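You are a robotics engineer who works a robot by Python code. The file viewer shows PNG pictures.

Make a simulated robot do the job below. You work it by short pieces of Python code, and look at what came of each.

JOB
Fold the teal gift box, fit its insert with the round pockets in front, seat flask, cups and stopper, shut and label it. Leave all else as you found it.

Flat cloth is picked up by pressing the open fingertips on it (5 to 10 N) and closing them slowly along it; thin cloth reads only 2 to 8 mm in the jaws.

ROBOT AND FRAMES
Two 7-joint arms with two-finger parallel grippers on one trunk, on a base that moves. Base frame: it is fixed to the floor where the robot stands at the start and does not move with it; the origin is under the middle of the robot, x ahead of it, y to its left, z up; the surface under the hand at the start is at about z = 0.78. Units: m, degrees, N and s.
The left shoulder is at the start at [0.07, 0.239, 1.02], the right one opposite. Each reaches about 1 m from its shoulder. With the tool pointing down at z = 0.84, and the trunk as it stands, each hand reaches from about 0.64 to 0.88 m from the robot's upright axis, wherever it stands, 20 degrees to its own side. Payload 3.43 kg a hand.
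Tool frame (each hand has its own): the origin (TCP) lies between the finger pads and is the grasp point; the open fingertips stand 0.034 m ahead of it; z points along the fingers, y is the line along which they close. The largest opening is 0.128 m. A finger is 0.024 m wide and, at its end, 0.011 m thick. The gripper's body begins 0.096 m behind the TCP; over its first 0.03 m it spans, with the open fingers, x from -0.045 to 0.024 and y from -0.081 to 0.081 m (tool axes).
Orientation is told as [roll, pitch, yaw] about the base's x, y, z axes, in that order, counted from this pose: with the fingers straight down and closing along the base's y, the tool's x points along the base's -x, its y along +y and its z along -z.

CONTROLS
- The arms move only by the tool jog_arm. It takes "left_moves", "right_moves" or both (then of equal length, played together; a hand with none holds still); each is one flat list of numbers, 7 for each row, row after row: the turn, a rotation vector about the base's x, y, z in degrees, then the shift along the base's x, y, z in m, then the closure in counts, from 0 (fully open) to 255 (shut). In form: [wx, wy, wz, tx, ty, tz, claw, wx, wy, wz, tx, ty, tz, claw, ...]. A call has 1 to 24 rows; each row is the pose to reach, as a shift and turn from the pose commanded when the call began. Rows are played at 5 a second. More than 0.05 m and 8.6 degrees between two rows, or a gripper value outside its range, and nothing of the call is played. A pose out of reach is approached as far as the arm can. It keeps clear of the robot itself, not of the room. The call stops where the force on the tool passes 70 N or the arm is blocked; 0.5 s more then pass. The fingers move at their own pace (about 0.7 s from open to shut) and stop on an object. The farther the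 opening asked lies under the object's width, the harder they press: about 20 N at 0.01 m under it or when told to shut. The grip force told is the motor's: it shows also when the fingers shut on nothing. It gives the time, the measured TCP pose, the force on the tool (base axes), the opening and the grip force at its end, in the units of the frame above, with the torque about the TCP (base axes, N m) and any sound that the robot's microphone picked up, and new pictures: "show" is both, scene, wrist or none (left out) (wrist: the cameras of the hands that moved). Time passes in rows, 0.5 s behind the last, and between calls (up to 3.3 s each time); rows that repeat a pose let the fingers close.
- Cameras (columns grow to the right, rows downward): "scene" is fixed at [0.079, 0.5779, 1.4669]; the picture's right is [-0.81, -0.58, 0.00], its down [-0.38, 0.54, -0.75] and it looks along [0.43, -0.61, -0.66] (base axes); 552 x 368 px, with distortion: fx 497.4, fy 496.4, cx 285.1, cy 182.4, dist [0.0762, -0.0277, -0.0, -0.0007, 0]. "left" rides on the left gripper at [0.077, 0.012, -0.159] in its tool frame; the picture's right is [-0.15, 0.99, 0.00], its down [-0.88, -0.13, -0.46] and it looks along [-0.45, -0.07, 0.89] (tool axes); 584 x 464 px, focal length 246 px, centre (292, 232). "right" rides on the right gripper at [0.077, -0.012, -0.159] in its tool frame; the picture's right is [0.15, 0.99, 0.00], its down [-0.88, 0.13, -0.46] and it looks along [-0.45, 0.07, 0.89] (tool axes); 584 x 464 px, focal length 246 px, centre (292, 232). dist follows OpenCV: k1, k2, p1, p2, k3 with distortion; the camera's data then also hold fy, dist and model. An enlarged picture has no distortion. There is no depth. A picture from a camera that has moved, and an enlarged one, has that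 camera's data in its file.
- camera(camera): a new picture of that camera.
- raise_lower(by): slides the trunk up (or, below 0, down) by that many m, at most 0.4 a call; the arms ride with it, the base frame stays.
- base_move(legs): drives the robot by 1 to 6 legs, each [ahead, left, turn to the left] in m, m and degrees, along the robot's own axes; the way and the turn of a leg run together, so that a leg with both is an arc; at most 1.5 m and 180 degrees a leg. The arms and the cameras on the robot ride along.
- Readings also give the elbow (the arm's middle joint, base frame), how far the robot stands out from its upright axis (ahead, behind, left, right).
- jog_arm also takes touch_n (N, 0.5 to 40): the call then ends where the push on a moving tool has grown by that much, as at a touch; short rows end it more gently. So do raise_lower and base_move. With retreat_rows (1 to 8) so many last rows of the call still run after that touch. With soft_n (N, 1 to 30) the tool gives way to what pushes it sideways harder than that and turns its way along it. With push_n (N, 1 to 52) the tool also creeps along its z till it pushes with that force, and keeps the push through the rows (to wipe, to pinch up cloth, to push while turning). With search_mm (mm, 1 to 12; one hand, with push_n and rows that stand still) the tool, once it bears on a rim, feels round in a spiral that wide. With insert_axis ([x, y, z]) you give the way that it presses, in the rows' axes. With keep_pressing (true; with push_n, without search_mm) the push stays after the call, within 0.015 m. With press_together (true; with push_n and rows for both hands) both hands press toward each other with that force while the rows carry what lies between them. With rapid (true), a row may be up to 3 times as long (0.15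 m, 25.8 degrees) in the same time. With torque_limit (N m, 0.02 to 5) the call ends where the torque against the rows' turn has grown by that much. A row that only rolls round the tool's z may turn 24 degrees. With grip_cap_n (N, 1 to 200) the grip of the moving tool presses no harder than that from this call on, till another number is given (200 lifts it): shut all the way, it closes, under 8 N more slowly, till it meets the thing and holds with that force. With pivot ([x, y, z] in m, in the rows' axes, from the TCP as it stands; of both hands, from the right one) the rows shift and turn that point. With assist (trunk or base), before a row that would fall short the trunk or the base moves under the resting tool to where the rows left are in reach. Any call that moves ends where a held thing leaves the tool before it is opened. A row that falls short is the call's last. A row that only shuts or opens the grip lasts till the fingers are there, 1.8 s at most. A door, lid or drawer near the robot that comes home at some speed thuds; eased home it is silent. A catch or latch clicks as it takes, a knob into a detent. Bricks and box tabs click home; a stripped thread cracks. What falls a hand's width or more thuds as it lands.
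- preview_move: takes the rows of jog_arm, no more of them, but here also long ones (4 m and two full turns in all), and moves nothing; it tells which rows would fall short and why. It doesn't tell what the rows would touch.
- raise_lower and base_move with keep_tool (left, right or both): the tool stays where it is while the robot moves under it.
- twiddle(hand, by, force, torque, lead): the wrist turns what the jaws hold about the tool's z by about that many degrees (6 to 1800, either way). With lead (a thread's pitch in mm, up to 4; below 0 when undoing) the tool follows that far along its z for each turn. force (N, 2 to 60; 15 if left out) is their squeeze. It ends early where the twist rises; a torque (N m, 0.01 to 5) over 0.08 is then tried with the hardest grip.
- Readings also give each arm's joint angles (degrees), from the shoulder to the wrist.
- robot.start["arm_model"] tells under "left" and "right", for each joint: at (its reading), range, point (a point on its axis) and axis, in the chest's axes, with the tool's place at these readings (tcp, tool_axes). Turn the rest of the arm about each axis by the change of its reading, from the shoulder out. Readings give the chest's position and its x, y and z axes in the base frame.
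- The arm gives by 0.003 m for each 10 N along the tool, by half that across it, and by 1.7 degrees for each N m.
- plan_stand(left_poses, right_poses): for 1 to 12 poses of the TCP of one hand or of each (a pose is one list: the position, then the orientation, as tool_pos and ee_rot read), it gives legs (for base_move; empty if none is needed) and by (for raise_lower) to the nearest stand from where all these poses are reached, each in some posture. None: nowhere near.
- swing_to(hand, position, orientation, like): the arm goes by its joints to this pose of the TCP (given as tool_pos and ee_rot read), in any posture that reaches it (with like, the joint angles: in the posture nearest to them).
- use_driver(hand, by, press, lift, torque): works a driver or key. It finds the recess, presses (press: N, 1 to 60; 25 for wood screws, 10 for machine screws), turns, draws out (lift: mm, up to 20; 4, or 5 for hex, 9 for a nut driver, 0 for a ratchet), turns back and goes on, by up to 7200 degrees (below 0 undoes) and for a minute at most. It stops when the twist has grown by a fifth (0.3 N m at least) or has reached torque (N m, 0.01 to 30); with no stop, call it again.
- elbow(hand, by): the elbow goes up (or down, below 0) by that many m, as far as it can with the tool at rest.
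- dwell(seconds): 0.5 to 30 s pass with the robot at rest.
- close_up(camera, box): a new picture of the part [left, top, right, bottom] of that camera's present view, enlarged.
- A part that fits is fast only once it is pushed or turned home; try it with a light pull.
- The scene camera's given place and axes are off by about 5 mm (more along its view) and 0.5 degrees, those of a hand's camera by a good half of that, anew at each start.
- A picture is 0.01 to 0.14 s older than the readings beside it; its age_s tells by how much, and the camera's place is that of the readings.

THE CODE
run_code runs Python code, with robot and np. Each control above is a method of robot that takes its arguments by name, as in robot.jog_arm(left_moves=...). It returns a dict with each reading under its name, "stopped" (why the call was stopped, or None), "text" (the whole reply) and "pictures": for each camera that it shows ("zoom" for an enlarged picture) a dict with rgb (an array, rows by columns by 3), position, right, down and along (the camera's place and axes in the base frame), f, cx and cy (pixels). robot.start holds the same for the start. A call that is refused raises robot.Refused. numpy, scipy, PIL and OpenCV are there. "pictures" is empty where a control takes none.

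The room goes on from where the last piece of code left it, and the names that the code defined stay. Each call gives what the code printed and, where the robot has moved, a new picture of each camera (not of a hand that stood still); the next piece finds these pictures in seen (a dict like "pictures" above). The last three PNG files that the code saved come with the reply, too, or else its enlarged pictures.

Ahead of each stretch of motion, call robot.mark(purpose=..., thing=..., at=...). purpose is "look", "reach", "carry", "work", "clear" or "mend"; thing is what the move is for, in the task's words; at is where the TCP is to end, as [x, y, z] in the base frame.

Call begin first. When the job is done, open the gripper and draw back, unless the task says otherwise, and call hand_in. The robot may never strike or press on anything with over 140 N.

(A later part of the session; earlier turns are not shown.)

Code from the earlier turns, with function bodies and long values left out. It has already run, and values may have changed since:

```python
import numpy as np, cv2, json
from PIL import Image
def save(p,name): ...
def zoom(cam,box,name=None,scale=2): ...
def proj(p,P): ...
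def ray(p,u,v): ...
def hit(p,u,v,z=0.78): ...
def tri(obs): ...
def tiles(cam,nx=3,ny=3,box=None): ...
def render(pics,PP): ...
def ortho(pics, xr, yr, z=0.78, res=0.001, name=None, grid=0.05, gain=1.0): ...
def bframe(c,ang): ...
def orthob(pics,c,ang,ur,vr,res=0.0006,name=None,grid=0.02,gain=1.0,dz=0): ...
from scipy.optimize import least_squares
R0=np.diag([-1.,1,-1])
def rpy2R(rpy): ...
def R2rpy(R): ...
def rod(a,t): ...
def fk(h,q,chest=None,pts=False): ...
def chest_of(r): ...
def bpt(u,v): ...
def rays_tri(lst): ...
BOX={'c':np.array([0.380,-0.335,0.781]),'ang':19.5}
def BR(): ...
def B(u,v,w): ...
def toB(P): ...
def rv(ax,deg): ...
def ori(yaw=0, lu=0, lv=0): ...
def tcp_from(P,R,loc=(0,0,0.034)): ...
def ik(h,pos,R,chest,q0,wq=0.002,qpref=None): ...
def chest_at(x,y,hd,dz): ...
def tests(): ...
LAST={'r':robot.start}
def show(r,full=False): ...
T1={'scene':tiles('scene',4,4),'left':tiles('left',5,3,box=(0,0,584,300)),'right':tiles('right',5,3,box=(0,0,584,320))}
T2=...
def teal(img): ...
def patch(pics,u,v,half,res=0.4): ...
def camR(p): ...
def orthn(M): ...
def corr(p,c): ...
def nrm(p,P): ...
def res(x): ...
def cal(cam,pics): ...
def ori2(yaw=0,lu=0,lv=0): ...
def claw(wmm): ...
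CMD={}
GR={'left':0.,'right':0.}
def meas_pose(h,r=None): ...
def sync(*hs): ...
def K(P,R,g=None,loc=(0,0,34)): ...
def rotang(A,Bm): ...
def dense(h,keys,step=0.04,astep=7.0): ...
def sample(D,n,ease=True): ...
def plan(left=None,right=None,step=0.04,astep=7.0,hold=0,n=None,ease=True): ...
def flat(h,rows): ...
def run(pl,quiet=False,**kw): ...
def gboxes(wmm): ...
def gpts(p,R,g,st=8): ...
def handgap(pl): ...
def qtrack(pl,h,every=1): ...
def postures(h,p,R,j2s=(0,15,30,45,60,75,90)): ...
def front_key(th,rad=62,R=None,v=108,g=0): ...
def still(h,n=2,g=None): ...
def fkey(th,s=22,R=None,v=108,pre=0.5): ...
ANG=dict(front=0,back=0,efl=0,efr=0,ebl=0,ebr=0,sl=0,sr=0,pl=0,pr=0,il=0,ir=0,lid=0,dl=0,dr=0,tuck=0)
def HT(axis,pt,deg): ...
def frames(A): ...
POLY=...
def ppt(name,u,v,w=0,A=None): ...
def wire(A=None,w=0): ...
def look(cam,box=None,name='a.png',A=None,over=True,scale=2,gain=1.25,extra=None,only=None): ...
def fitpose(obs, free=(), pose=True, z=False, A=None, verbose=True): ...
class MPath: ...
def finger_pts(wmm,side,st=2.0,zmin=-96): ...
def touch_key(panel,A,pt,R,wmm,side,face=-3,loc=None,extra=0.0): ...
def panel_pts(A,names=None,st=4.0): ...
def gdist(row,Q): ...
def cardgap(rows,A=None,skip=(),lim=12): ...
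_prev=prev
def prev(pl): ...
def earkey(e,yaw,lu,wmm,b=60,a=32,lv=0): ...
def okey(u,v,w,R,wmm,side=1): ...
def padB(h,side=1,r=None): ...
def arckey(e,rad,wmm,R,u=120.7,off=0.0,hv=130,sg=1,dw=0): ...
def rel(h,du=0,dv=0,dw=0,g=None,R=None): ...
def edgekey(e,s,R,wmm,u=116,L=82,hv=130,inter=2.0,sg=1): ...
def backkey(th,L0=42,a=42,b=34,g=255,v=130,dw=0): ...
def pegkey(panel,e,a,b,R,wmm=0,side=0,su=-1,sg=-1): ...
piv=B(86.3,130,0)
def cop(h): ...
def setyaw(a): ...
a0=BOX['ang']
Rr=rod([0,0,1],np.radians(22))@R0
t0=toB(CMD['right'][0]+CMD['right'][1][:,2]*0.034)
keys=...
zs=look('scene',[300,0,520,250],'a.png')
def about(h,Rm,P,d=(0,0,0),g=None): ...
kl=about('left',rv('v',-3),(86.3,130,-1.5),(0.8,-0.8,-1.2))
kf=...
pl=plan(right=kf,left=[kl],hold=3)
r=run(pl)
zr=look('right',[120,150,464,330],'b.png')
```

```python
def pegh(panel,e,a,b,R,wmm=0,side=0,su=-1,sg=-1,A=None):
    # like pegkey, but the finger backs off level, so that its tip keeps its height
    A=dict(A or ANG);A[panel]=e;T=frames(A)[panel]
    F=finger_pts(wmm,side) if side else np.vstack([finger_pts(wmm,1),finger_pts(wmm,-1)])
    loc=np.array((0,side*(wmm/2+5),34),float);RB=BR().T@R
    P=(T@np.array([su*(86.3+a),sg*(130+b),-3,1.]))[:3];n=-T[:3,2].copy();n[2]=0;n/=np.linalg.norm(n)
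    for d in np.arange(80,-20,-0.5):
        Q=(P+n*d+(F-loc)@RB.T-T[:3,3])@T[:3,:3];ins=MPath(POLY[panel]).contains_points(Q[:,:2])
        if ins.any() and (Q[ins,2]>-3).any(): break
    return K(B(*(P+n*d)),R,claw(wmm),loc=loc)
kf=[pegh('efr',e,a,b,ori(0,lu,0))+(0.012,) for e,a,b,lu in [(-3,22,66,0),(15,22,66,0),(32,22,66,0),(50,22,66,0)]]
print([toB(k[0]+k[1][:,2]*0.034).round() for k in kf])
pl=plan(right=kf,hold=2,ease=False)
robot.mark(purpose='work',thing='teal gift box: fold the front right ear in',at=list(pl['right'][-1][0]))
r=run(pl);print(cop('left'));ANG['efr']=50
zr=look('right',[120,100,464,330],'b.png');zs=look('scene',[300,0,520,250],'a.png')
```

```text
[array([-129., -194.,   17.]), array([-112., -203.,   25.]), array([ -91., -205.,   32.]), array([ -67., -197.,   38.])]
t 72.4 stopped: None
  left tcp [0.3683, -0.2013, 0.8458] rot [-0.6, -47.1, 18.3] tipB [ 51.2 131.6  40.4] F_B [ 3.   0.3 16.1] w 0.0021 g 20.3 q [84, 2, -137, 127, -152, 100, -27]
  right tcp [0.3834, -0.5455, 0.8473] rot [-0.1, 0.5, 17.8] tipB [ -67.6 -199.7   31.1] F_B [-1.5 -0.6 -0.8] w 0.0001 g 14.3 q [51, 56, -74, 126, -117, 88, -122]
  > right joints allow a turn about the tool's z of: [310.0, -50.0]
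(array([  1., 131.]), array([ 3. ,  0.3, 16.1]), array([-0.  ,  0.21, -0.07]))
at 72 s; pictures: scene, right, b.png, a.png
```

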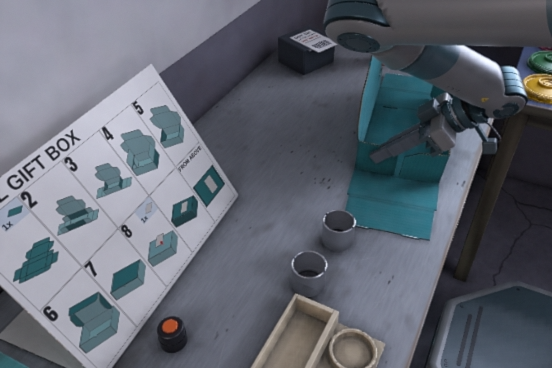

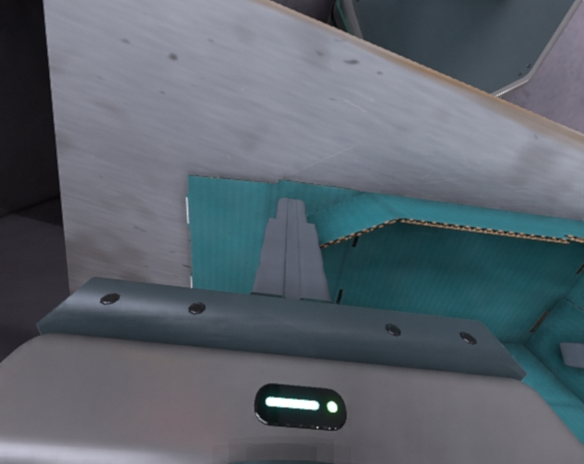

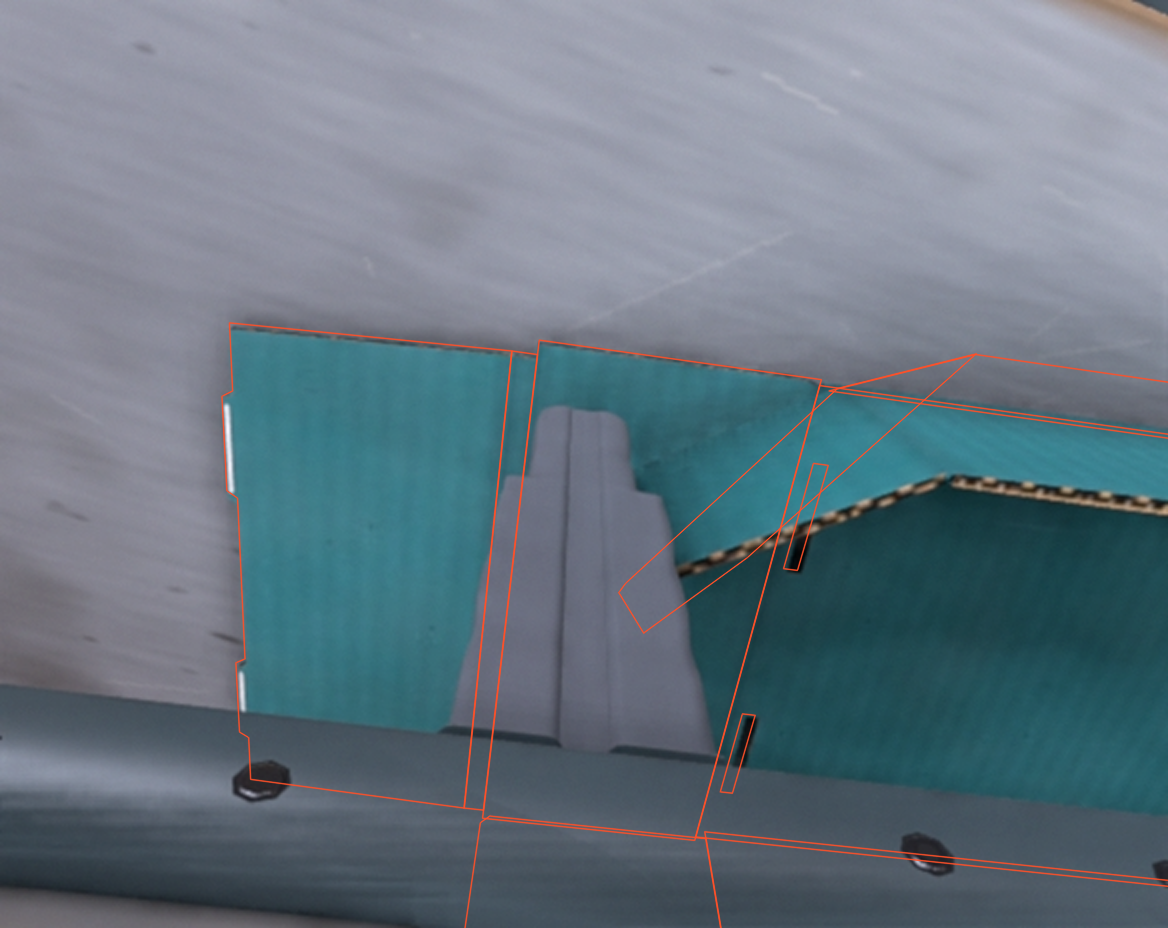

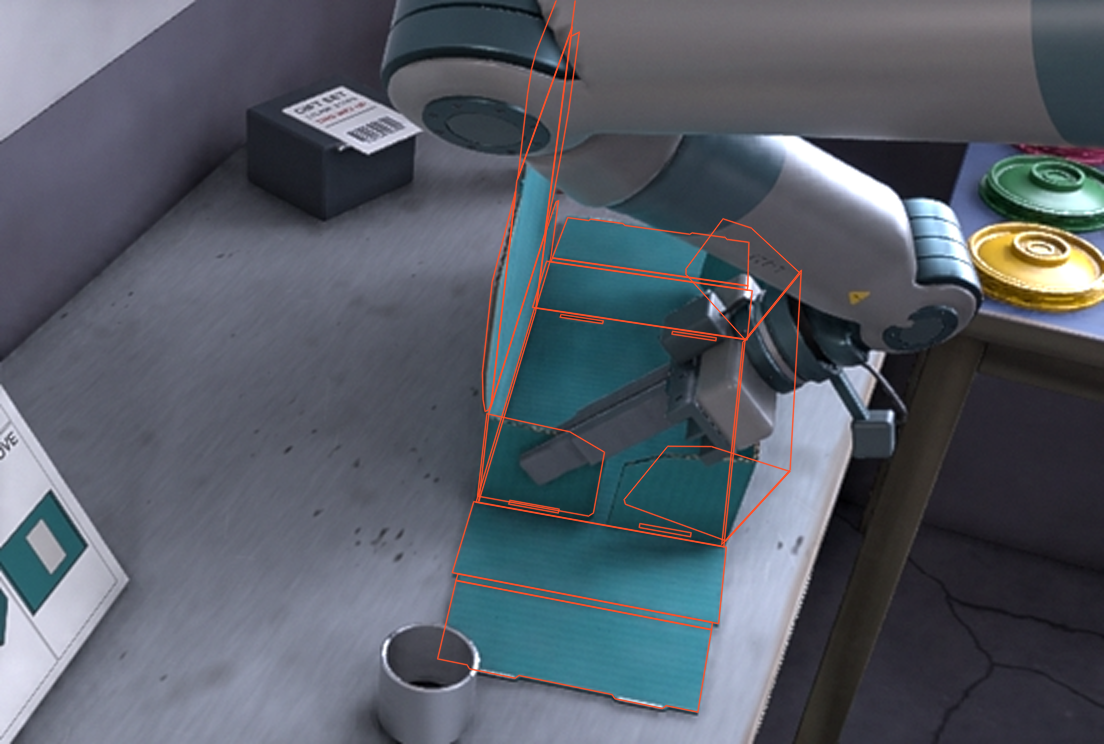

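```python
def peg_w(panel,e,b,w,R,wmm=0,side=0,su=-1,sg=-1,A=None):
    # fingertip at height w, about b from the ear's hinge, just touching its outer face
    A=dict(A or ANG);A[panel]=e;T=frames(A)[panel]
    F=finger_pts(wmm,side) if side else np.vstack([finger_pts(wmm,1),finger_pts(wmm,-1)])
    loc=np.array((0,side*(wmm/2+5),34),float);RB=BR().T@R
    P=(T@np.array([su*(86.3+20),sg*(130+b),-3,1.]))[:3];P[2]=w;n=-T[:3,2].copy();n[2]=0;n/=np.linalg.norm(n)
    for d in np.arange(90,-30,-0.5):
        Q=(P+n*d+(F-loc)@RB.T-T[:3,3])@T[:3,:3];ins=MPath(POLY[panel]).contains_points(Q[:,:2])
        if ins.any() and (Q[ins,2]>-3).any(): break
    return K(B(*(P+n*d)),R,claw(wmm),loc=loc)
def Aw(**k): A=dict(ANG);A.update(k);return A
kf=[peg_w('efr',e,b,w,ori(0,0,lv),A=Aw(front=fw))+(0.016,) for e,b,w,lv,fw in [(48,62,22,0,83),(68,62,16,0,80),(90,62,14,0,76),(112,62,14,-2,72),(135,63,14,-3,68),(156,64,14,-4,66)]]
print([toB(k[0]+k[1][:,2]*0.034).round() for k in kf])
pl=plan(right=kf,hold=1,ease=False);print(handgap(pl))
robot.mark(purpose='work',thing='teal gift box: fold the front right ear in',at=list(pl['right'][-1][0]))
r=run(pl);print(cop('left'));ANG['efr']=154;ANG['front']=67
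zr=look('right',[120,60,464,330],'b.png')
```

```text
[array([ -60., -190.,   22.]), array([ -42., -175.,   16.]), array([ -31., -147.,   14.]), array([ -31., -124.,   14.]), array([ -38., -101.,   14.]), array([-51., -81.,  14.])]
[160, 151, 140, 125, 111, 98, 84, 71, 59, 59]
t 74.7 stopped: None
  left tcp [0.3683, -0.2015, 0.8458] rot [-0.4, -47.2, 18.1] tipB [ 51.2 131.4  40.5] F_B [ 2.2 -1.1 16.5] w 0.0021 g 20.0 q [84, 2, -137, 127, -152, 100, -27]
  right tcp [0.3623, -0.4312, 0.825] rot [3.7, 0.2, 17.9] tipB [-51.6 -82.3   8.9] F_B [ 0.3 -0.5  0.1] w 0.0001 g 13.5 q [50, 42, -76, 124, -121, 90, -112]
  > right joints allow a turn about the tool's z of: [300.0, -70.0]
(array([  8., 137.]), array([ 2.2, -1.1, 16.5]), array([ 0.01,  0.16, -0.02]))
at 75 s; pictures: scene, right, b.png
```

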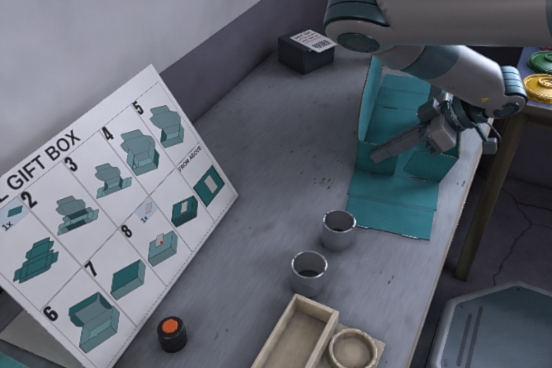

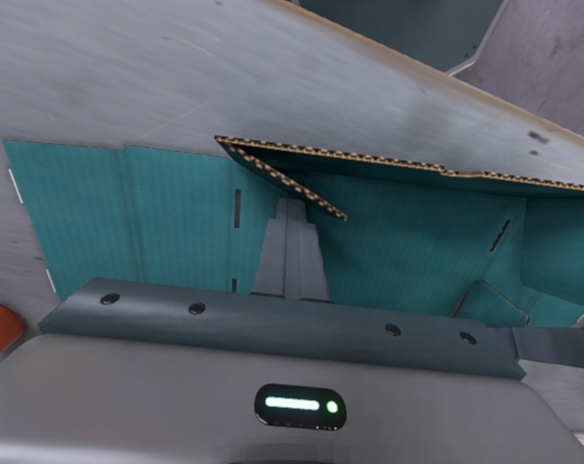

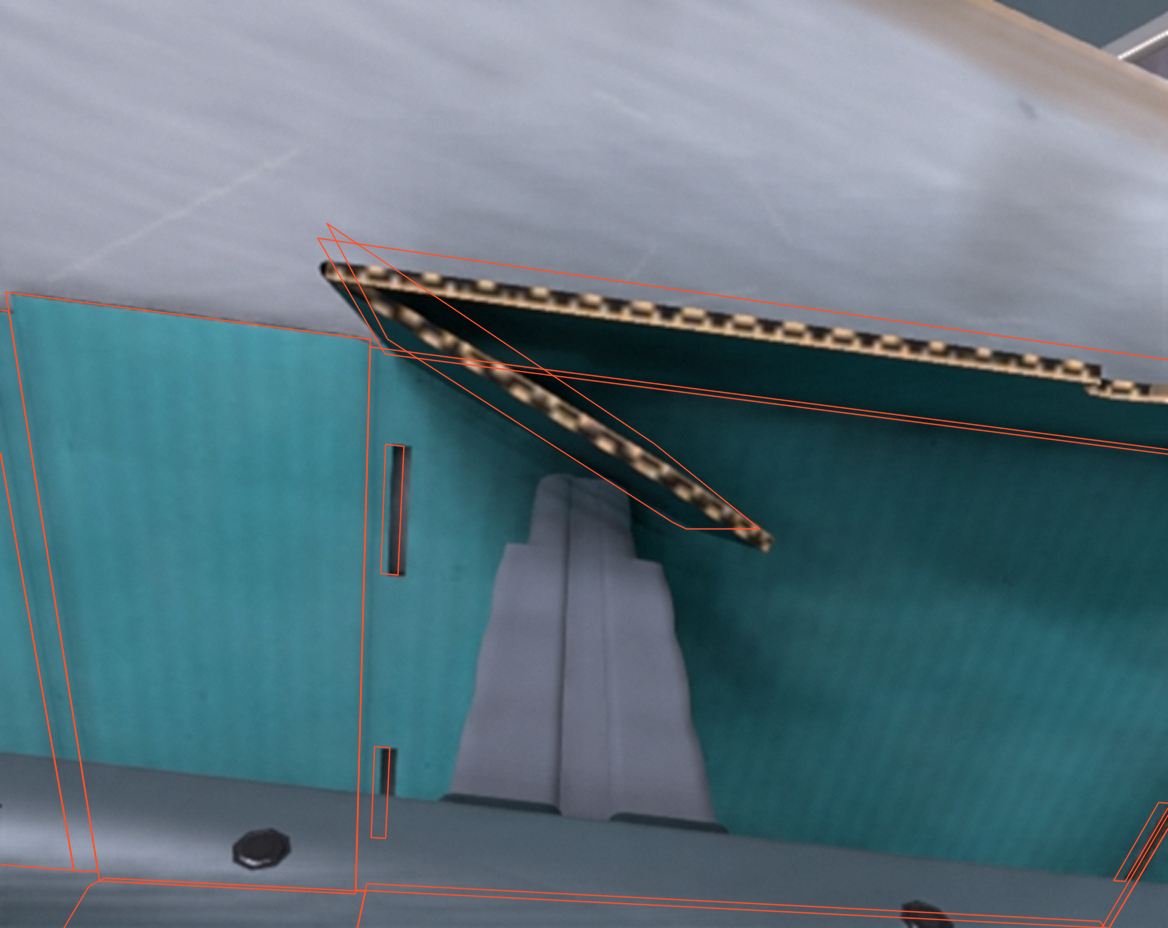

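```python
sync('right');ANG.update(front=70,efr=78,back=91,lid=0)
kr=[peg_w('efr',e,64,w,ori(0,lu,0),A=Aw(front=70))+(0.025,) for e,w,lu in [(130,14,0),(100,18,-3),(70,24,-8)]]
kr+=[K(B(10,-215,34),ori(0,-22,-3),255),K(B(85,-240,42),ori(0,-38,-6),255),K(B(135,-232,46),ori(0,-48,-8),255)+(0.03,)]
kb=[peg_w('ebr',e,b,w,ori(0,lu,lv),su=1)+(0.018,) for e,b,w,lu,lv in [(-6,62,44,-48,-8),(15,62,40,-43,-8),(38,62,32,-34,-7),(62,62,24,-24,-5),(88,62,18,-16,-3),(112,62,16,-14,-3),(135,63,16,-14,-4),(156,64,16,-14,-5)]]
print([toB(k[0]+k[1][:,2]*0.034).round() for k in kr+kb])
pl=plan(right=kr+kb,hold=1);prev(pl);print(handgap(pl));cardgap(pl['right'][3:],skip=('sr','floor'),lim=10)
FLASK=np.array([0.602,-0.645]);print('flask gap',min(np.linalg.norm(gpts(*row)[:,:2]-FLASK,axis=1).min() for row in pl['right'])-0.027)
```

```text
[array([ -34., -105.,   14.]), array([ -31., -137.,   18.]), array([ -44., -174.,   24.]), array([  10., -215.,   34.]), array([  85., -240.,   42.]), array([ 135., -232.,   46.]), array([ 139., -187.,   44.]), array([ 112., -201.,   40.]), array([  75., -200.,   32.]), array([  43., -182.,   24.]), array([  25., -148.,   18.]), array([  23., -121.,   16.]), array([ 29., -97.,  16.]), array([ 45., -78.,  16.])]
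27 rows; every row is in reach
[67, 85, 109, 130, 153, 175, 194, 206, 218, 216, 209, 192, 175, 176, 184, 182, 180, 169, 157, 140, 123, 105, 89, 74, 64, 59, 59]
  row 0 {'efr': -3}
  row 8 {'ebr': 5}
  row 9 {'ebr': 2}
  row 10 {'ebr': -5}
  row 11 {'ebr': -7}
  row 12 {'ebr': -7}
  row 13 {'ebr': 1}
flask gap 0.028985926270163716
at 75 s; pictures: scene, z.png
```

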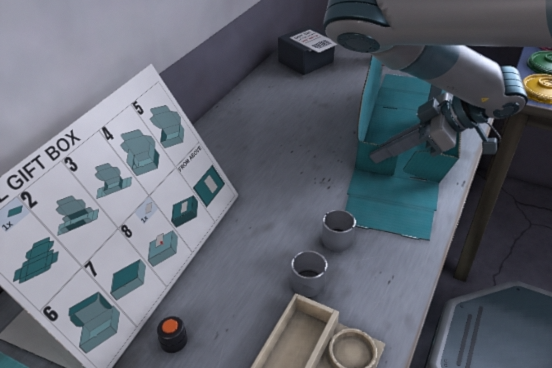

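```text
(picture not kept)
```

```python
def view(pics,cam,P,half,name=None,px=800,gain=1.3):
    # re-render stored tiles as one picture centred on P, half-width in m
    pics=cal(cam,pics);o=pics[0]['position'];al=np.array(P)-o;d=np.linalg.norm(al);al/=d
    rt=np.cross(pics[0]['down'],al);rt/=np.linalg.norm(rt);dn=np.cross(al,rt);f=px/2*d/half
    q=dict(position=o,along=al,right=rt,down=dn,f=f,cx=px/2,cy=px/2)
    g=(np.arange(px)+0.5-px/2)/f;X,Y=np.meshgrid(g,g);PP=o+al+X[...,None]*rt+Y[...,None]*dn
    q['rgb']=np.clip(render(pics,PP)*gain,0,255).astype(np.uint8)
    if name: Image.fromarray(q['rgb']).save(name)
    return q
def circ(c,r,z,n=48):
    t=np.linspace(0,2*np.pi,n,endpoint=False);return np.c_[c[0]+r*np.cos(t),c[1]+r*np.sin(t),np.full(n,z)]
def draw(q,Ls,col=(0,255,0)):
    im=np.ascontiguousarray(q['rgb']).copy()
    for Q in Ls:
        uv,d=proj(q,Q);cv2.polylines(im,[np.round((uv-0.5)*16).astype(np.int32)],True,col,1,cv2.LINE_AA,4)
    return im
ZT=0.7795
Pf=[0.6,-0.645,0.89]
vf=[view(T2['left'],'left',Pf,0.13,px=600),view(T1['left'],'left',Pf,0.13,px=600),view(T2['scene'],'scene',Pf,0.13,px=600),view(T2['right'],'right',Pf,0.13,px=600)]
Ls=[circ(FLASK,0.027,z) for z in (ZT,ZT+0.1,ZT+0.2)]
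ims=[draw(q,Ls) for q in vf];Image.fromarray(np.vstack([np.hstack(ims[:2]),np.hstack(ims[2:])])).save('a.png')
```

```text
at 75 s; pictures: a.png
```

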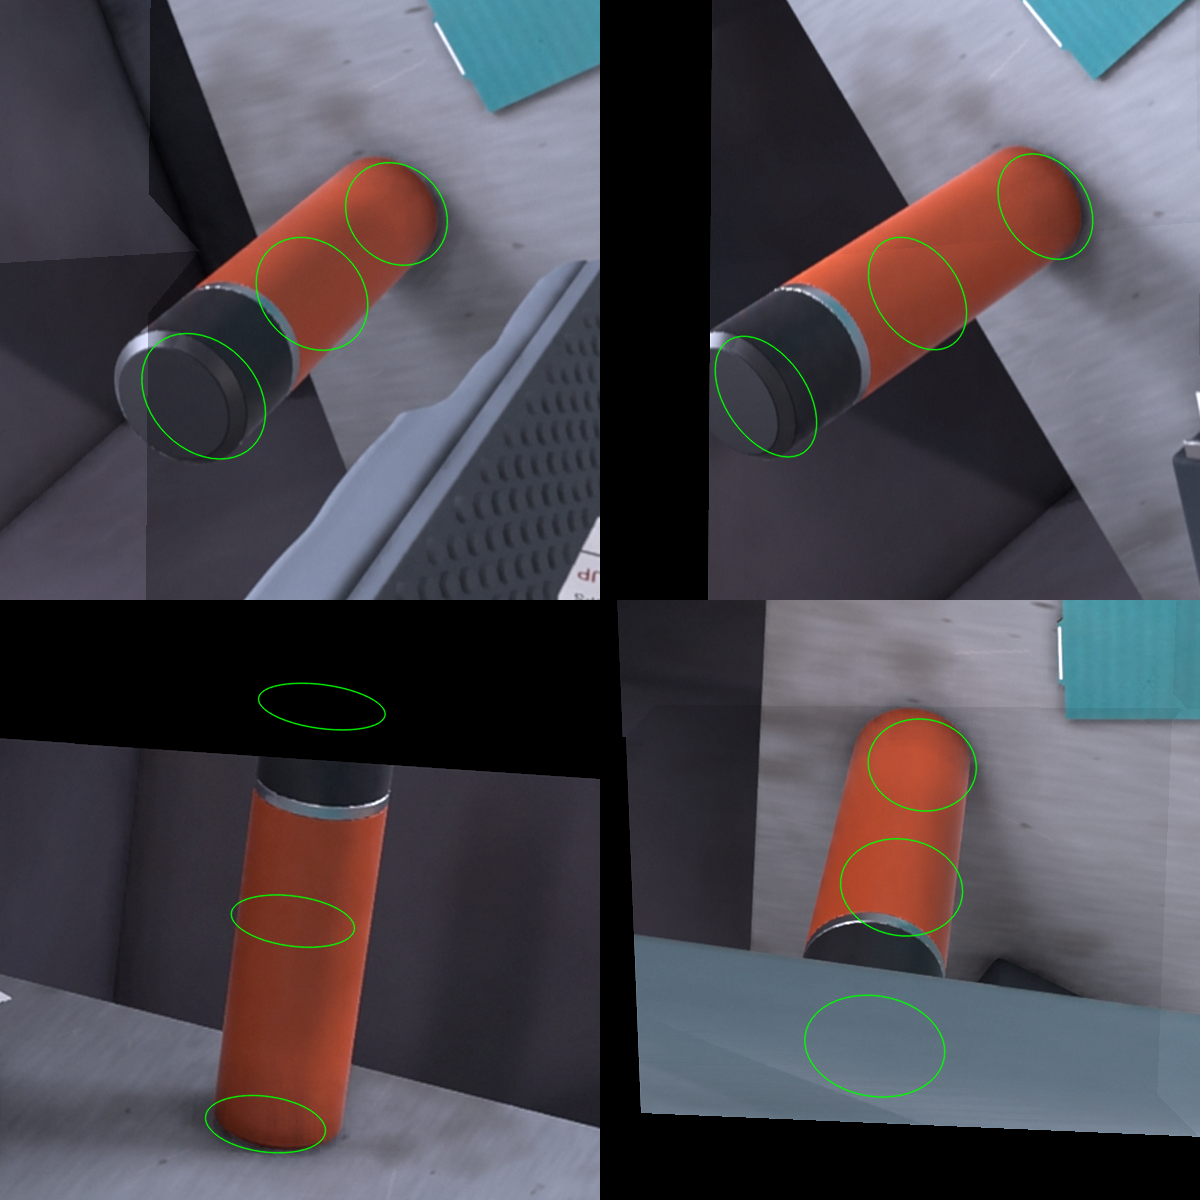

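```python
def fitcyl(sil,x0):
    def f(x):
        o=[]
        for q,u,v in sil:
            d=ray(q,u,v)[:2];d/=np.linalg.norm(d);w=x[:2]-q['position'][:2]
            o.append((abs(d[0]*w[1]-d[1]*w[0])-x[2])*1000)
        return o
    r=least_squares(f,x0);print(r.x.round(4),np.round(r.fun,1));return r.x
FL=fitcyl([(vf[0],270,222),(vf[0],370,305),(vf[1],300,212),(vf[1],370,318),(vf[2],236,350),(vf[2],365,360),(vf[3],233,240),(vf[3],360,250)],[0.598,-0.65,0.029])
FLASK=FL[:2]
print(tri([(vf[0],176,399),(vf[1],129,397)]))
Ls=[circ(FLASK,FL[2],z) for z in (ZT,ZT+0.155,ZT+0.205)]
ims=[draw(q,Ls) for q in vf];Image.fromarray(np.vstack([np.hstack(ims[:2]),np.hstack(ims[2:])])).save('a.png')
print(toB([*FLASK,0.78]),'flask gap',min(np.linalg.norm(gpts(*row)[:,:2]-FLASK,axis=1).min() for row in pl['right'])-FL[2])
```

```text
[ 0.5976 -0.6507  0.0286] [ 0.9  0.2  0.4 -0.8  0.7 -1.3  0.  -0.1]
(array([ 0.59414235, -0.64530124,  0.99560397]), [0.0004575812072211595, 0.000457581207221043])
[ 103.13203152 -366.74645327   -2.21097839] flask gap 0.02643582697658992
at 75 s; pictures: a.png
```

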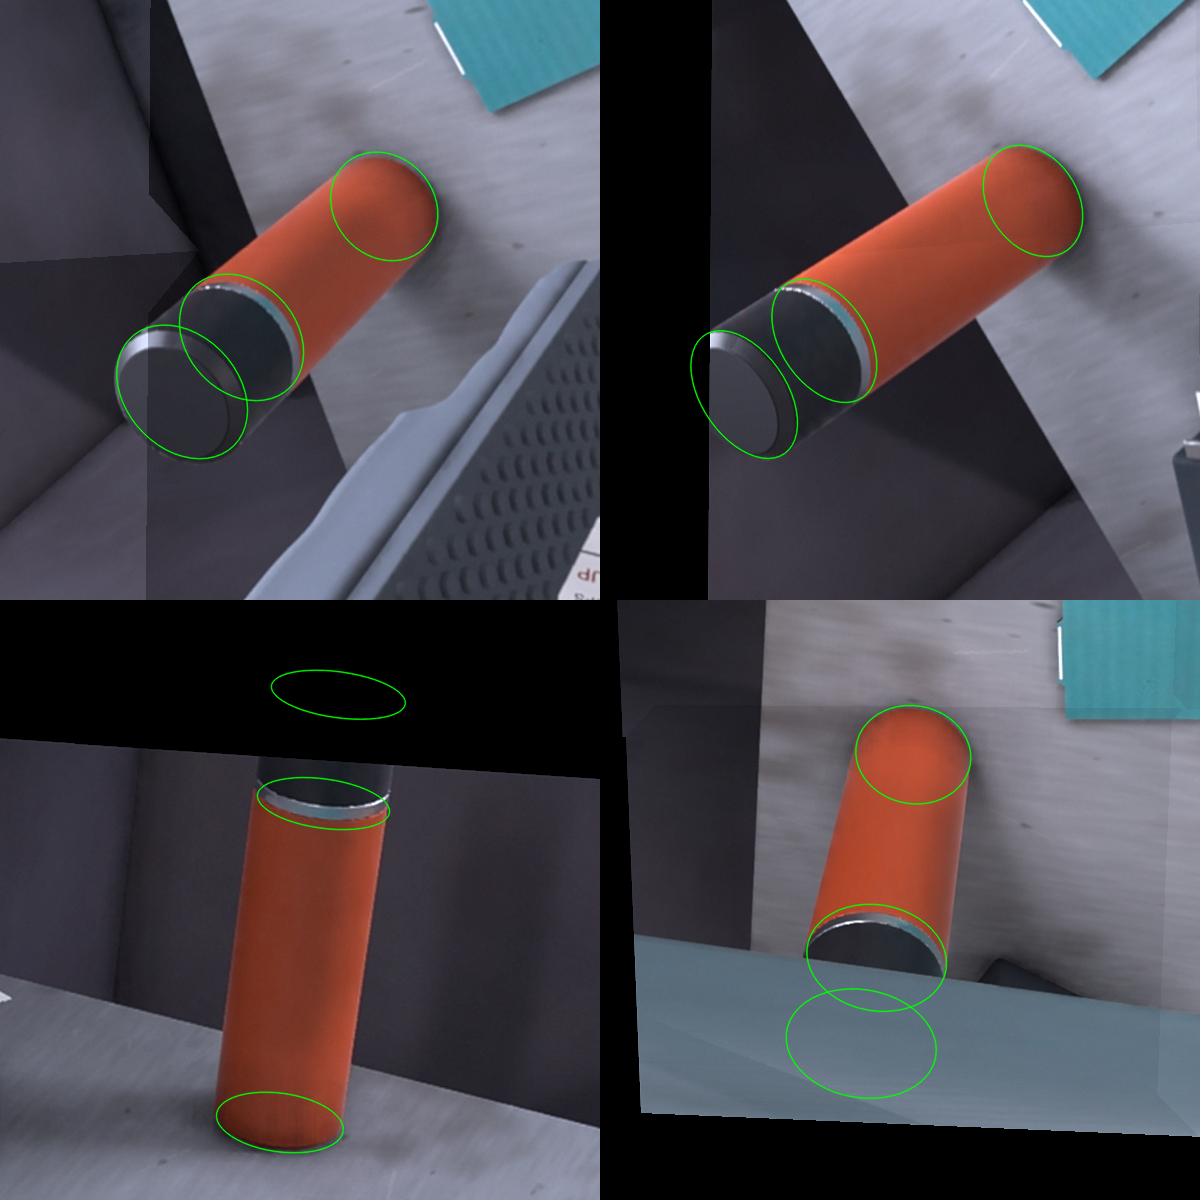

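```python
kr=kr[:3]+[K(B(10,-215,34),ori(0,-24,-1),255),K(B(85,-238,42),ori(0,-41,-3),255),K(B(138,-230,46),ori(0,-48,-6),255)+(0.03,)]
pa=plan(right=kr+kb[:1]);print('flask gap',min(np.linalg.norm(gpts(*row)[:,:2]-FLASK,axis=1).min() for row in pa['right'])-FL[2]);cardgap(pa['right'][3:],skip=('sr','floor'),lim=8)
robot.mark(purpose='reach',thing='teal gift box: back right ear',at=list(pa['right'][-1][0]))
r=run(pa)
pb=plan(right=kb[1:],hold=1,ease=False)
robot.mark(purpose='work',thing='teal gift box: fold the back right ear in',at=list(pb['right'][-1][0]))
r=run(pb);print(cop('left'));ANG['ebr']=155
zr=look('right',[60,0,524,330],'b.png')
```

```text
flask gap 0.02635786619760368
  row 0 {'efr': -1}
  row 8 {'ebr': 6}
  row 9 {'ebr': 2}
  row 10 {'ebr': 1, 'dr': 7}
t 77.9 stopped: None
  left tcp [0.3683, -0.2016, 0.8457] rot [-0.3, -47.3, 18.2] tipB [ 51.2 131.5  40.4] F_B [ 2.3 -0.6 16.4] w 0.0021 g 20.0 q [84, 2, -137, 127, -152, 100, -27]
  right tcp [0.5509, -0.4788, 0.848] rot [11.9, -47.0, 9.7] tipB [ 137.8 -185.5   43.1] F_B [ 0.3 -0.1 -0.4] w 0.0001 g 13.6 q [35, 53, -63, 117, -164, 53, -115]
  > right joints allow a turn about the tool's z of: [360.0, -60.0]
t 80.9 stopped: None
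  left tcp [0.3671, -0.2005, 0.8447] rot [-0.2, -47.2, 18.3] tipB [ 50.4 133.   39.4] F_B [-1.1  1.5 13.4] w 0.0021 g 19.7 q [84, 2, -137, 127, -151, 100, -27]
  right tcp [0.4448, -0.4003, 0.8299] rot [5.5, -13.7, 16.8] tipB [ 44.7 -78.   14.8] F_B [-0.  -1.  -1.1] w 0.0001 g 13.9 q [48, 40, -71, 118, -132, 84, -117]
  > right joints allow a turn about the tool's z of: [330.0, -100.0]
(array([ 35., 130.]), array([-1.1,  1.5, 13.4]), array([ 0.05, -0.06,  0.19]))
at 81 s; pictures: scene, right, b.png
```

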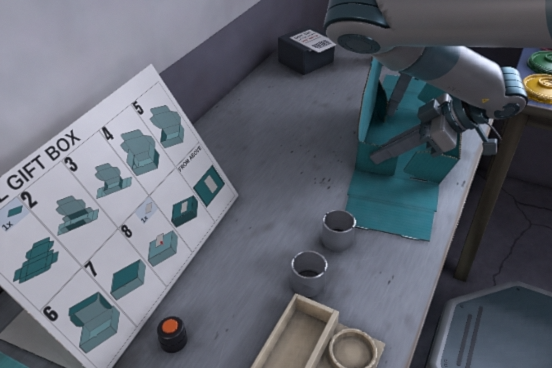

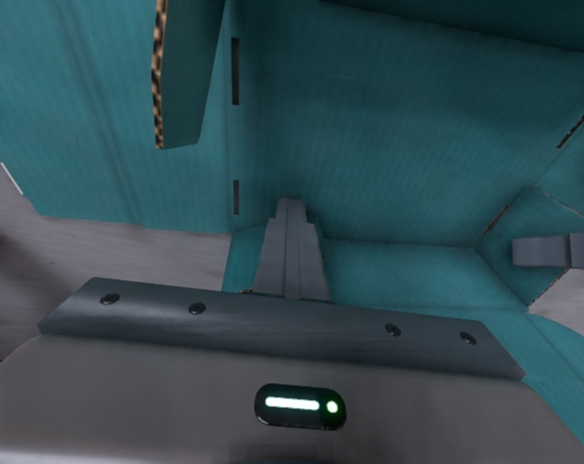

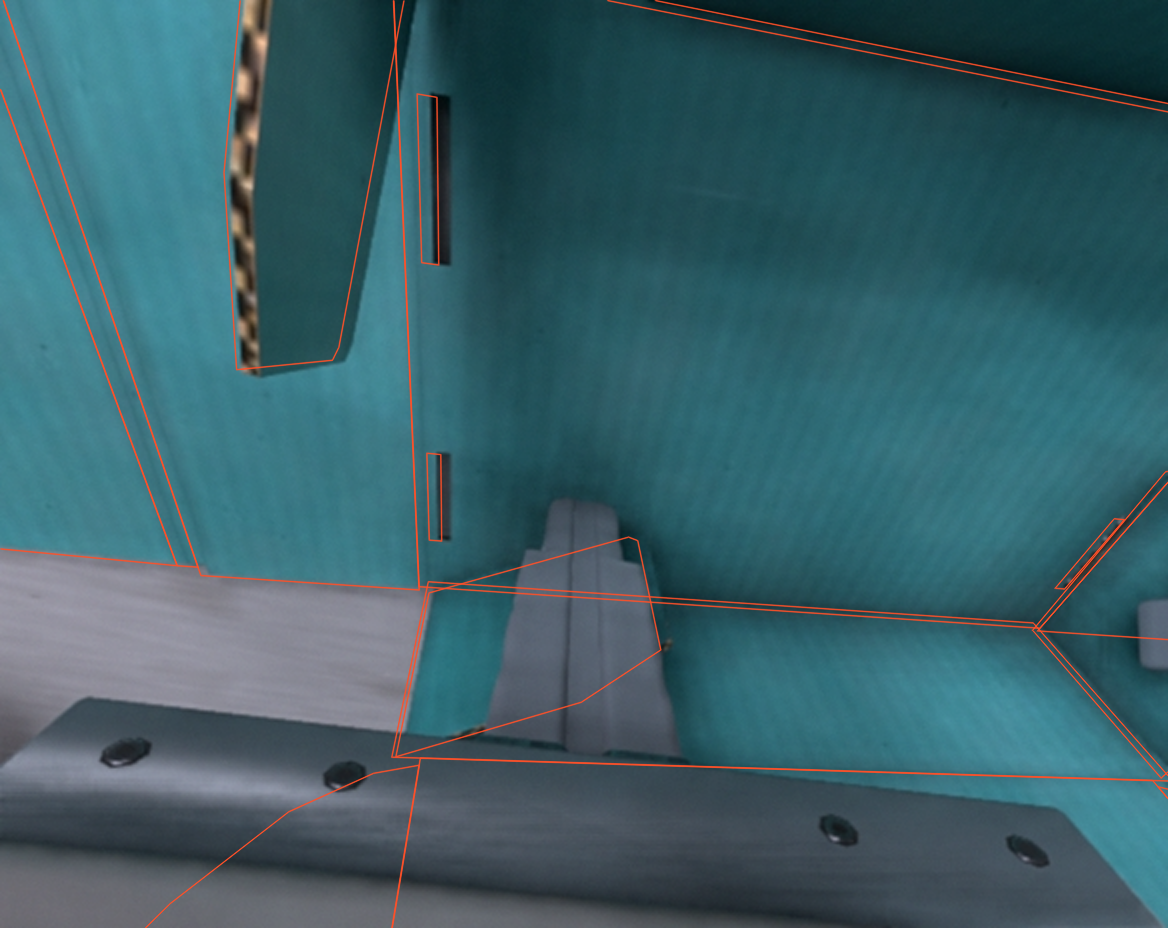

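```python
fitpose([(zr,440,95,'floor',-63.5,-126.8),(zr,442,264,'floor',-28.3,-126.8),(zr,442,453,'floor',28.3,-126.8),(zr,443,540,'floor',63.5,-126.8),(zr,1037,624,'floor',85,128.5),(zr,206,576,'sr',88,-211.5)])
kb2=[peg_w('ebr',e,b,w,ori(0,lu,lv),su=1)+(0.006,) for e,b,w,lu,lv in [(164,64,16,-18,-5),(174,64,16,-22,-5)]]
pl=plan(right=kb2,left=[about('left',rv('v',-0.8),(86.3,130,-1.5),(0,0.4,-0.3))],hold=2,ease=False);cardgap(pl['right'][-1:],skip=('ebr','floor'),lim=15)
robot.mark(purpose='work',thing='teal gift box: set the back right ear crease',at=list(pl['right'][-1][0]))
r=run(pl);print(cop('left'));ANG['ebr']=173
zr=look('right',[160,150,424,330],'b.png')
```

```text
box [ 0.3835 -0.3325  0.7822] 18.22 {} res mm [-0.2 -0.  -0.4 -0.2 -0.   0.1 -0.1  0.   0.2  0.6  0.6 -0.4]
  row 0 {'back': 7}
t 82.2 stopped: None
  left tcp [0.367, -0.2005, 0.8446] rot [-0.1, -47.5, 18.8] tipB [ 50.7 130.7  39.4] F_B [ 0.6  2.7 13.8] w 0.0021 g 20.6 q [84, 2, -137, 127, -151, 101, -27]
  right tcp [0.4567, -0.3839, 0.8281] rot [5.5, -21.4, 16.1] tipB [ 65.9 -68.9  14.4] F_B [-2.9 -2.6  0.7] w 0.0001 g 14.4 q [46, 39, -72, 120, -142, 82, -114]
  > left joints allow a turn about the tool's z of: [150.0, -220.0]
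  > right joints allow a turn about the tool's z of: [330.0, -110.0]
(array([  6., 125.]), array([ 0.6,  2.7, 13.8]), array([0.09, 0.23, 0.15]))
at 82 s; pictures: scene, right, b.png
```

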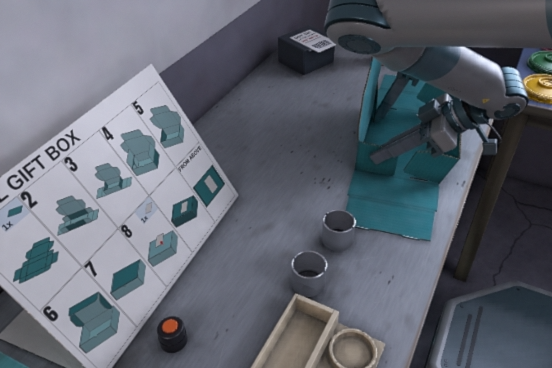

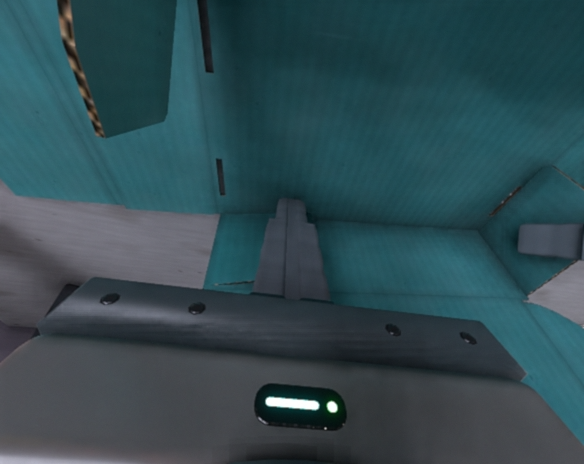

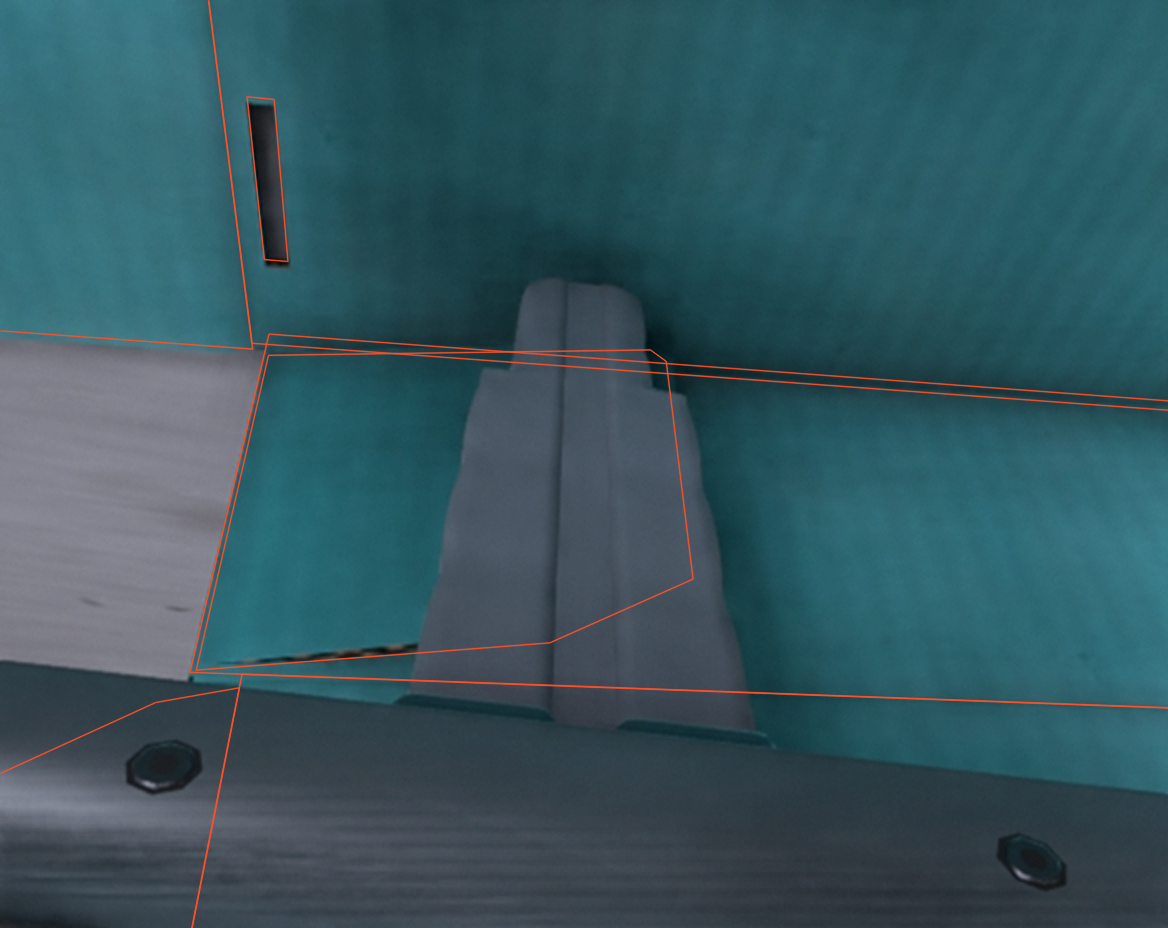

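```python
RS=ori(0,0,-3)
kr=[peg_w('ebr',e,64,w,ori(0,lu,lv),su=1)+(0.022,) for e,w,lu,lv in [(150,16,-18,-5),(125,16,-14,-4),(100,16,-12,-3),(76,18,-10,-3)]]
kr+=[K(B(20,-205,26),ori(0,-5,-3),claw(30)),okey(12,-285,22,RS,100,-1),okey(12,-300,12,RS,120,-1)+(0.02,),okey(12,-300,3,RS,120,-1)+(0.01,)]
pl=plan(right=kr,hold=1);ANG['ebr']=85;cardgap(pl['right'][4:],skip=('floor',),lim=6);print('flask gap',min(np.linalg.norm(gpts(*row)[:,:2]-FLASK,axis=1).min() for row in pl['right'])-FL[2])
robot.mark(purpose='reach',thing='teal gift box: right side flap',at=list(pl['right'][-1][0]))
r=run(pl);print(cop('left'),padB('right',-1))
zr=look('right',[140,20,584,330],'b.png')
```

```text
row 0 {'ebr': -6}
flask gap 0.032950229533016046
t 85.0 stopped: None
  left tcp [0.367, -0.2005, 0.8446] rot [-0.1, -47.5, 18.8] tipB [ 50.7 130.7  39.4] F_B [ 0.7  2.1 14.1] w 0.0021 g 19.6 q [83, 2, -137, 127, -151, 101, -27]
  right tcp [0.4712, -0.56, 0.8205] rot [3.3, 0.2, 17.9] tipB [  12.  -241.5    4.3] F_B [ 0.3 -0.1  0.9] w 0.1203 g 0.0 q [51, 54, -70, 108, -113, 82, -138]
  > right joints allow a turn about the tool's z of: [330.0, -30.0]
(array([ 10., 126.]), array([ 0.7,  2.1, 14.1]), array([0.07, 0.18, 0.15])) [  11.68621157 -301.59659725    0.88315152]
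at 85 s; pictures: scene, right, b.png
```

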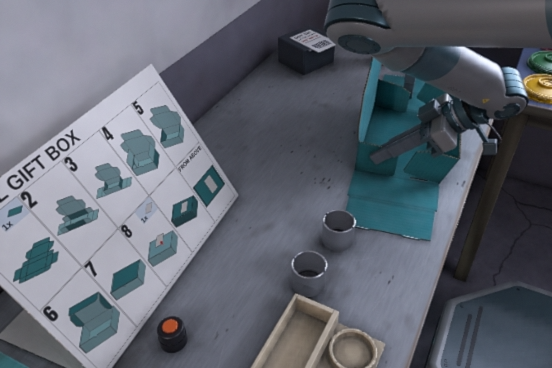

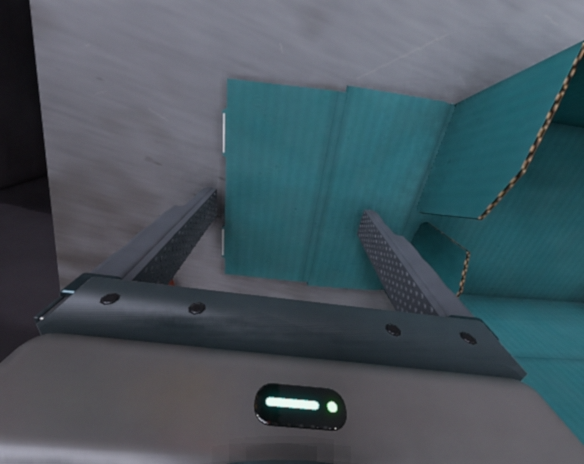

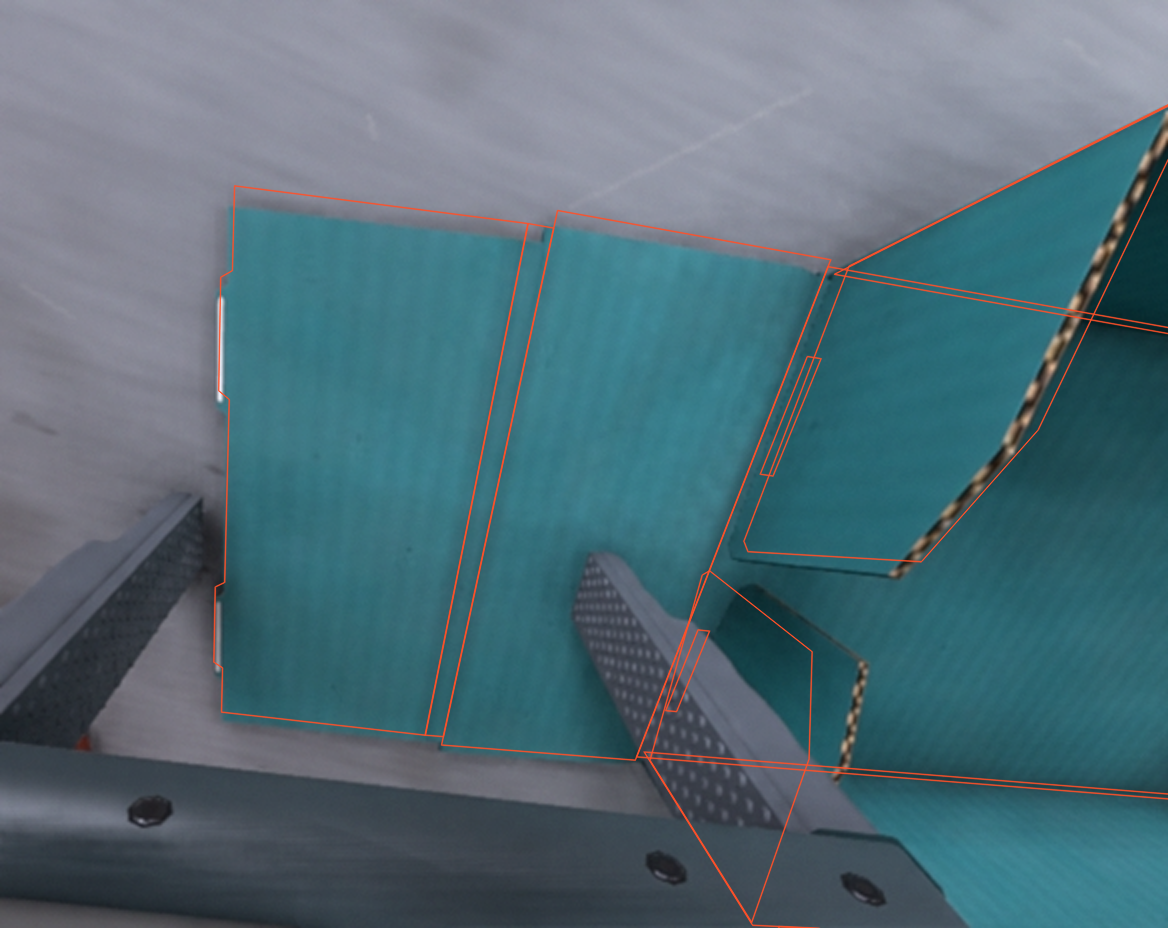

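```python
fitpose([(zr,229,207,'ir',-81,-294),(zr,222,718,'ir',81,-294),(zr,440,752,'sr',88,-211.5),(zr,555,225,'sr',-88,-211.5)],z=False)
fitpose([(zr,864,662,'ebr',147,-212,-1.5),(zr,897,575,'efr',-147,-212,-1.5),(zr,1012,445,'efr',-159,-187,-1.5)],free=['ebr','efr','front'],pose=False)
p0=padB('right',-1);print(p0)
rows=[rel('right',0,dv,dw) for dv,dw in [(1.5,-0.8),(3,-1.6),(3,-2.3),(3,-3.0),(3,-3.7),(3,-4.4),(3,-5.1),(3,-5.8),(3,-6.5)]]
robot.mark(purpose='reach',thing='teal gift box: right side flap',at=list(rows[4][0]))
r=run({'right':rows},touch_n=2.0);print(padB('right',-1))
```

```text
box [ 0.386  -0.3319  0.7822] 18.47 {} res mm [ 0.7 -1.  -0.1  1.   0.2  0.1 -0.8  0.1]
box [ 0.386  -0.3319  0.7822] 18.47 {'ebr': np.float64(97.5), 'efr': np.float64(77.1), 'front': np.float64(70.4)} res mm [-0.4  1.9  0.1 -0.3 -0.1  0.2]
[   7.83914983 -301.42336652    0.88315152]
t 86.8 stopped: stopped in row 7 (right hand): the force on the tool changed by as much as was asked; the commanded pose now lies on the row's line, as far along as the tool got
  left tcp [0.3673, -0.2004, 0.8449] rot [-0.2, -47.3, 18.7] tipB [ 48.9 130.6  39.6] F_B [-0.3  0.4  0.9] w 0.0021 g 20.0 q [84, 2, -137, 127, -151, 101, -27]
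  right tcp [0.4703, -0.5571, 0.8188] rot [3.1, 0.2, 17.8] tipB [   8.5 -238.5    2.6] F_B [-0.4  0.3  0.5] w 0.1202 g 0.0 q [51, 53, -71, 108, -113, 83, -138]
  > right joints allow a turn about the tool's z of: [330.0, -30.0]
  > stopped in row 7 (right hand): the force on the tool changed by as much as was asked; the commanded pose now lies on the row's line, as far along as the tool got
[   7.80254987 -298.46658923   -0.6111352 ]
at 87 s; pictures: scene
```

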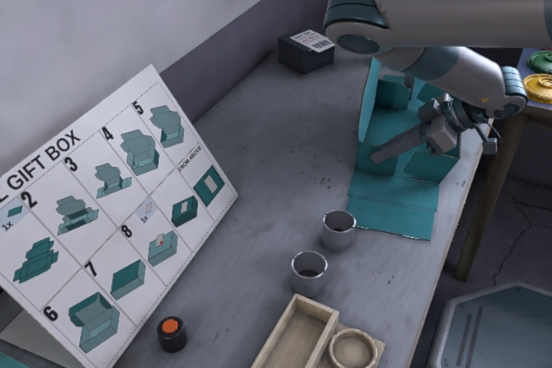

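```python
sync()
kl=about('left',rv('v',-0.8),(86.3,130,-1.5),(0,0,-4.6))
robot.mark(purpose='work',thing='teal gift box: pick up the right side flap by its edge',at=list(CMD['right'][0]))
rows=[rel('right',0,0,-0.5),rel('right',0,0,-1.2),rel('right',0,0,-1.8),rel('right',0,0,-2.0,claw(111)),rel('right',0,0,-2.2,claw(103)),rel('right',0,0,-2.2,claw(103)),rel('right',0,0,-2.2,claw(103))]
r=run({'right':rows,'left':[kl]*len(rows)});print(cop('left'),padB('right',-1))
zr=look('right',[150,40,450,290],'b.png')
```

```text
t 88.5 stopped: None
  left tcp [0.3669, -0.2004, 0.8443] rot [-0.2, -48.3, 18.8] tipB [ 48.9 130.8  39.5] F_B [ 2.   3.4 17.9] w 0.0021 g 19.9 q [83, 2, -138, 127, -152, 102, -26]
  right tcp [0.4702, -0.5596, 0.8156] rot [2.6, 0.2, 17.8] tipB [   7.6 -241.1   -0.6] F_B [ 0.1 -7.6  2.1] w 0.105 g 3.3 q [51, 53, -71, 108, -114, 83, -138]
  > left joints allow a turn about the tool's z of: [150.0, -220.0]
  > right joints allow a turn about the tool's z of: [330.0, -30.0]
(array([  8., 120.]), array([ 2. ,  3.4, 17.9]), array([ 0.02,  0.16, -0.01])) [   7.00350494 -293.53693021   -2.9573132 ]
at 89 s; pictures: scene, right, b.png
```

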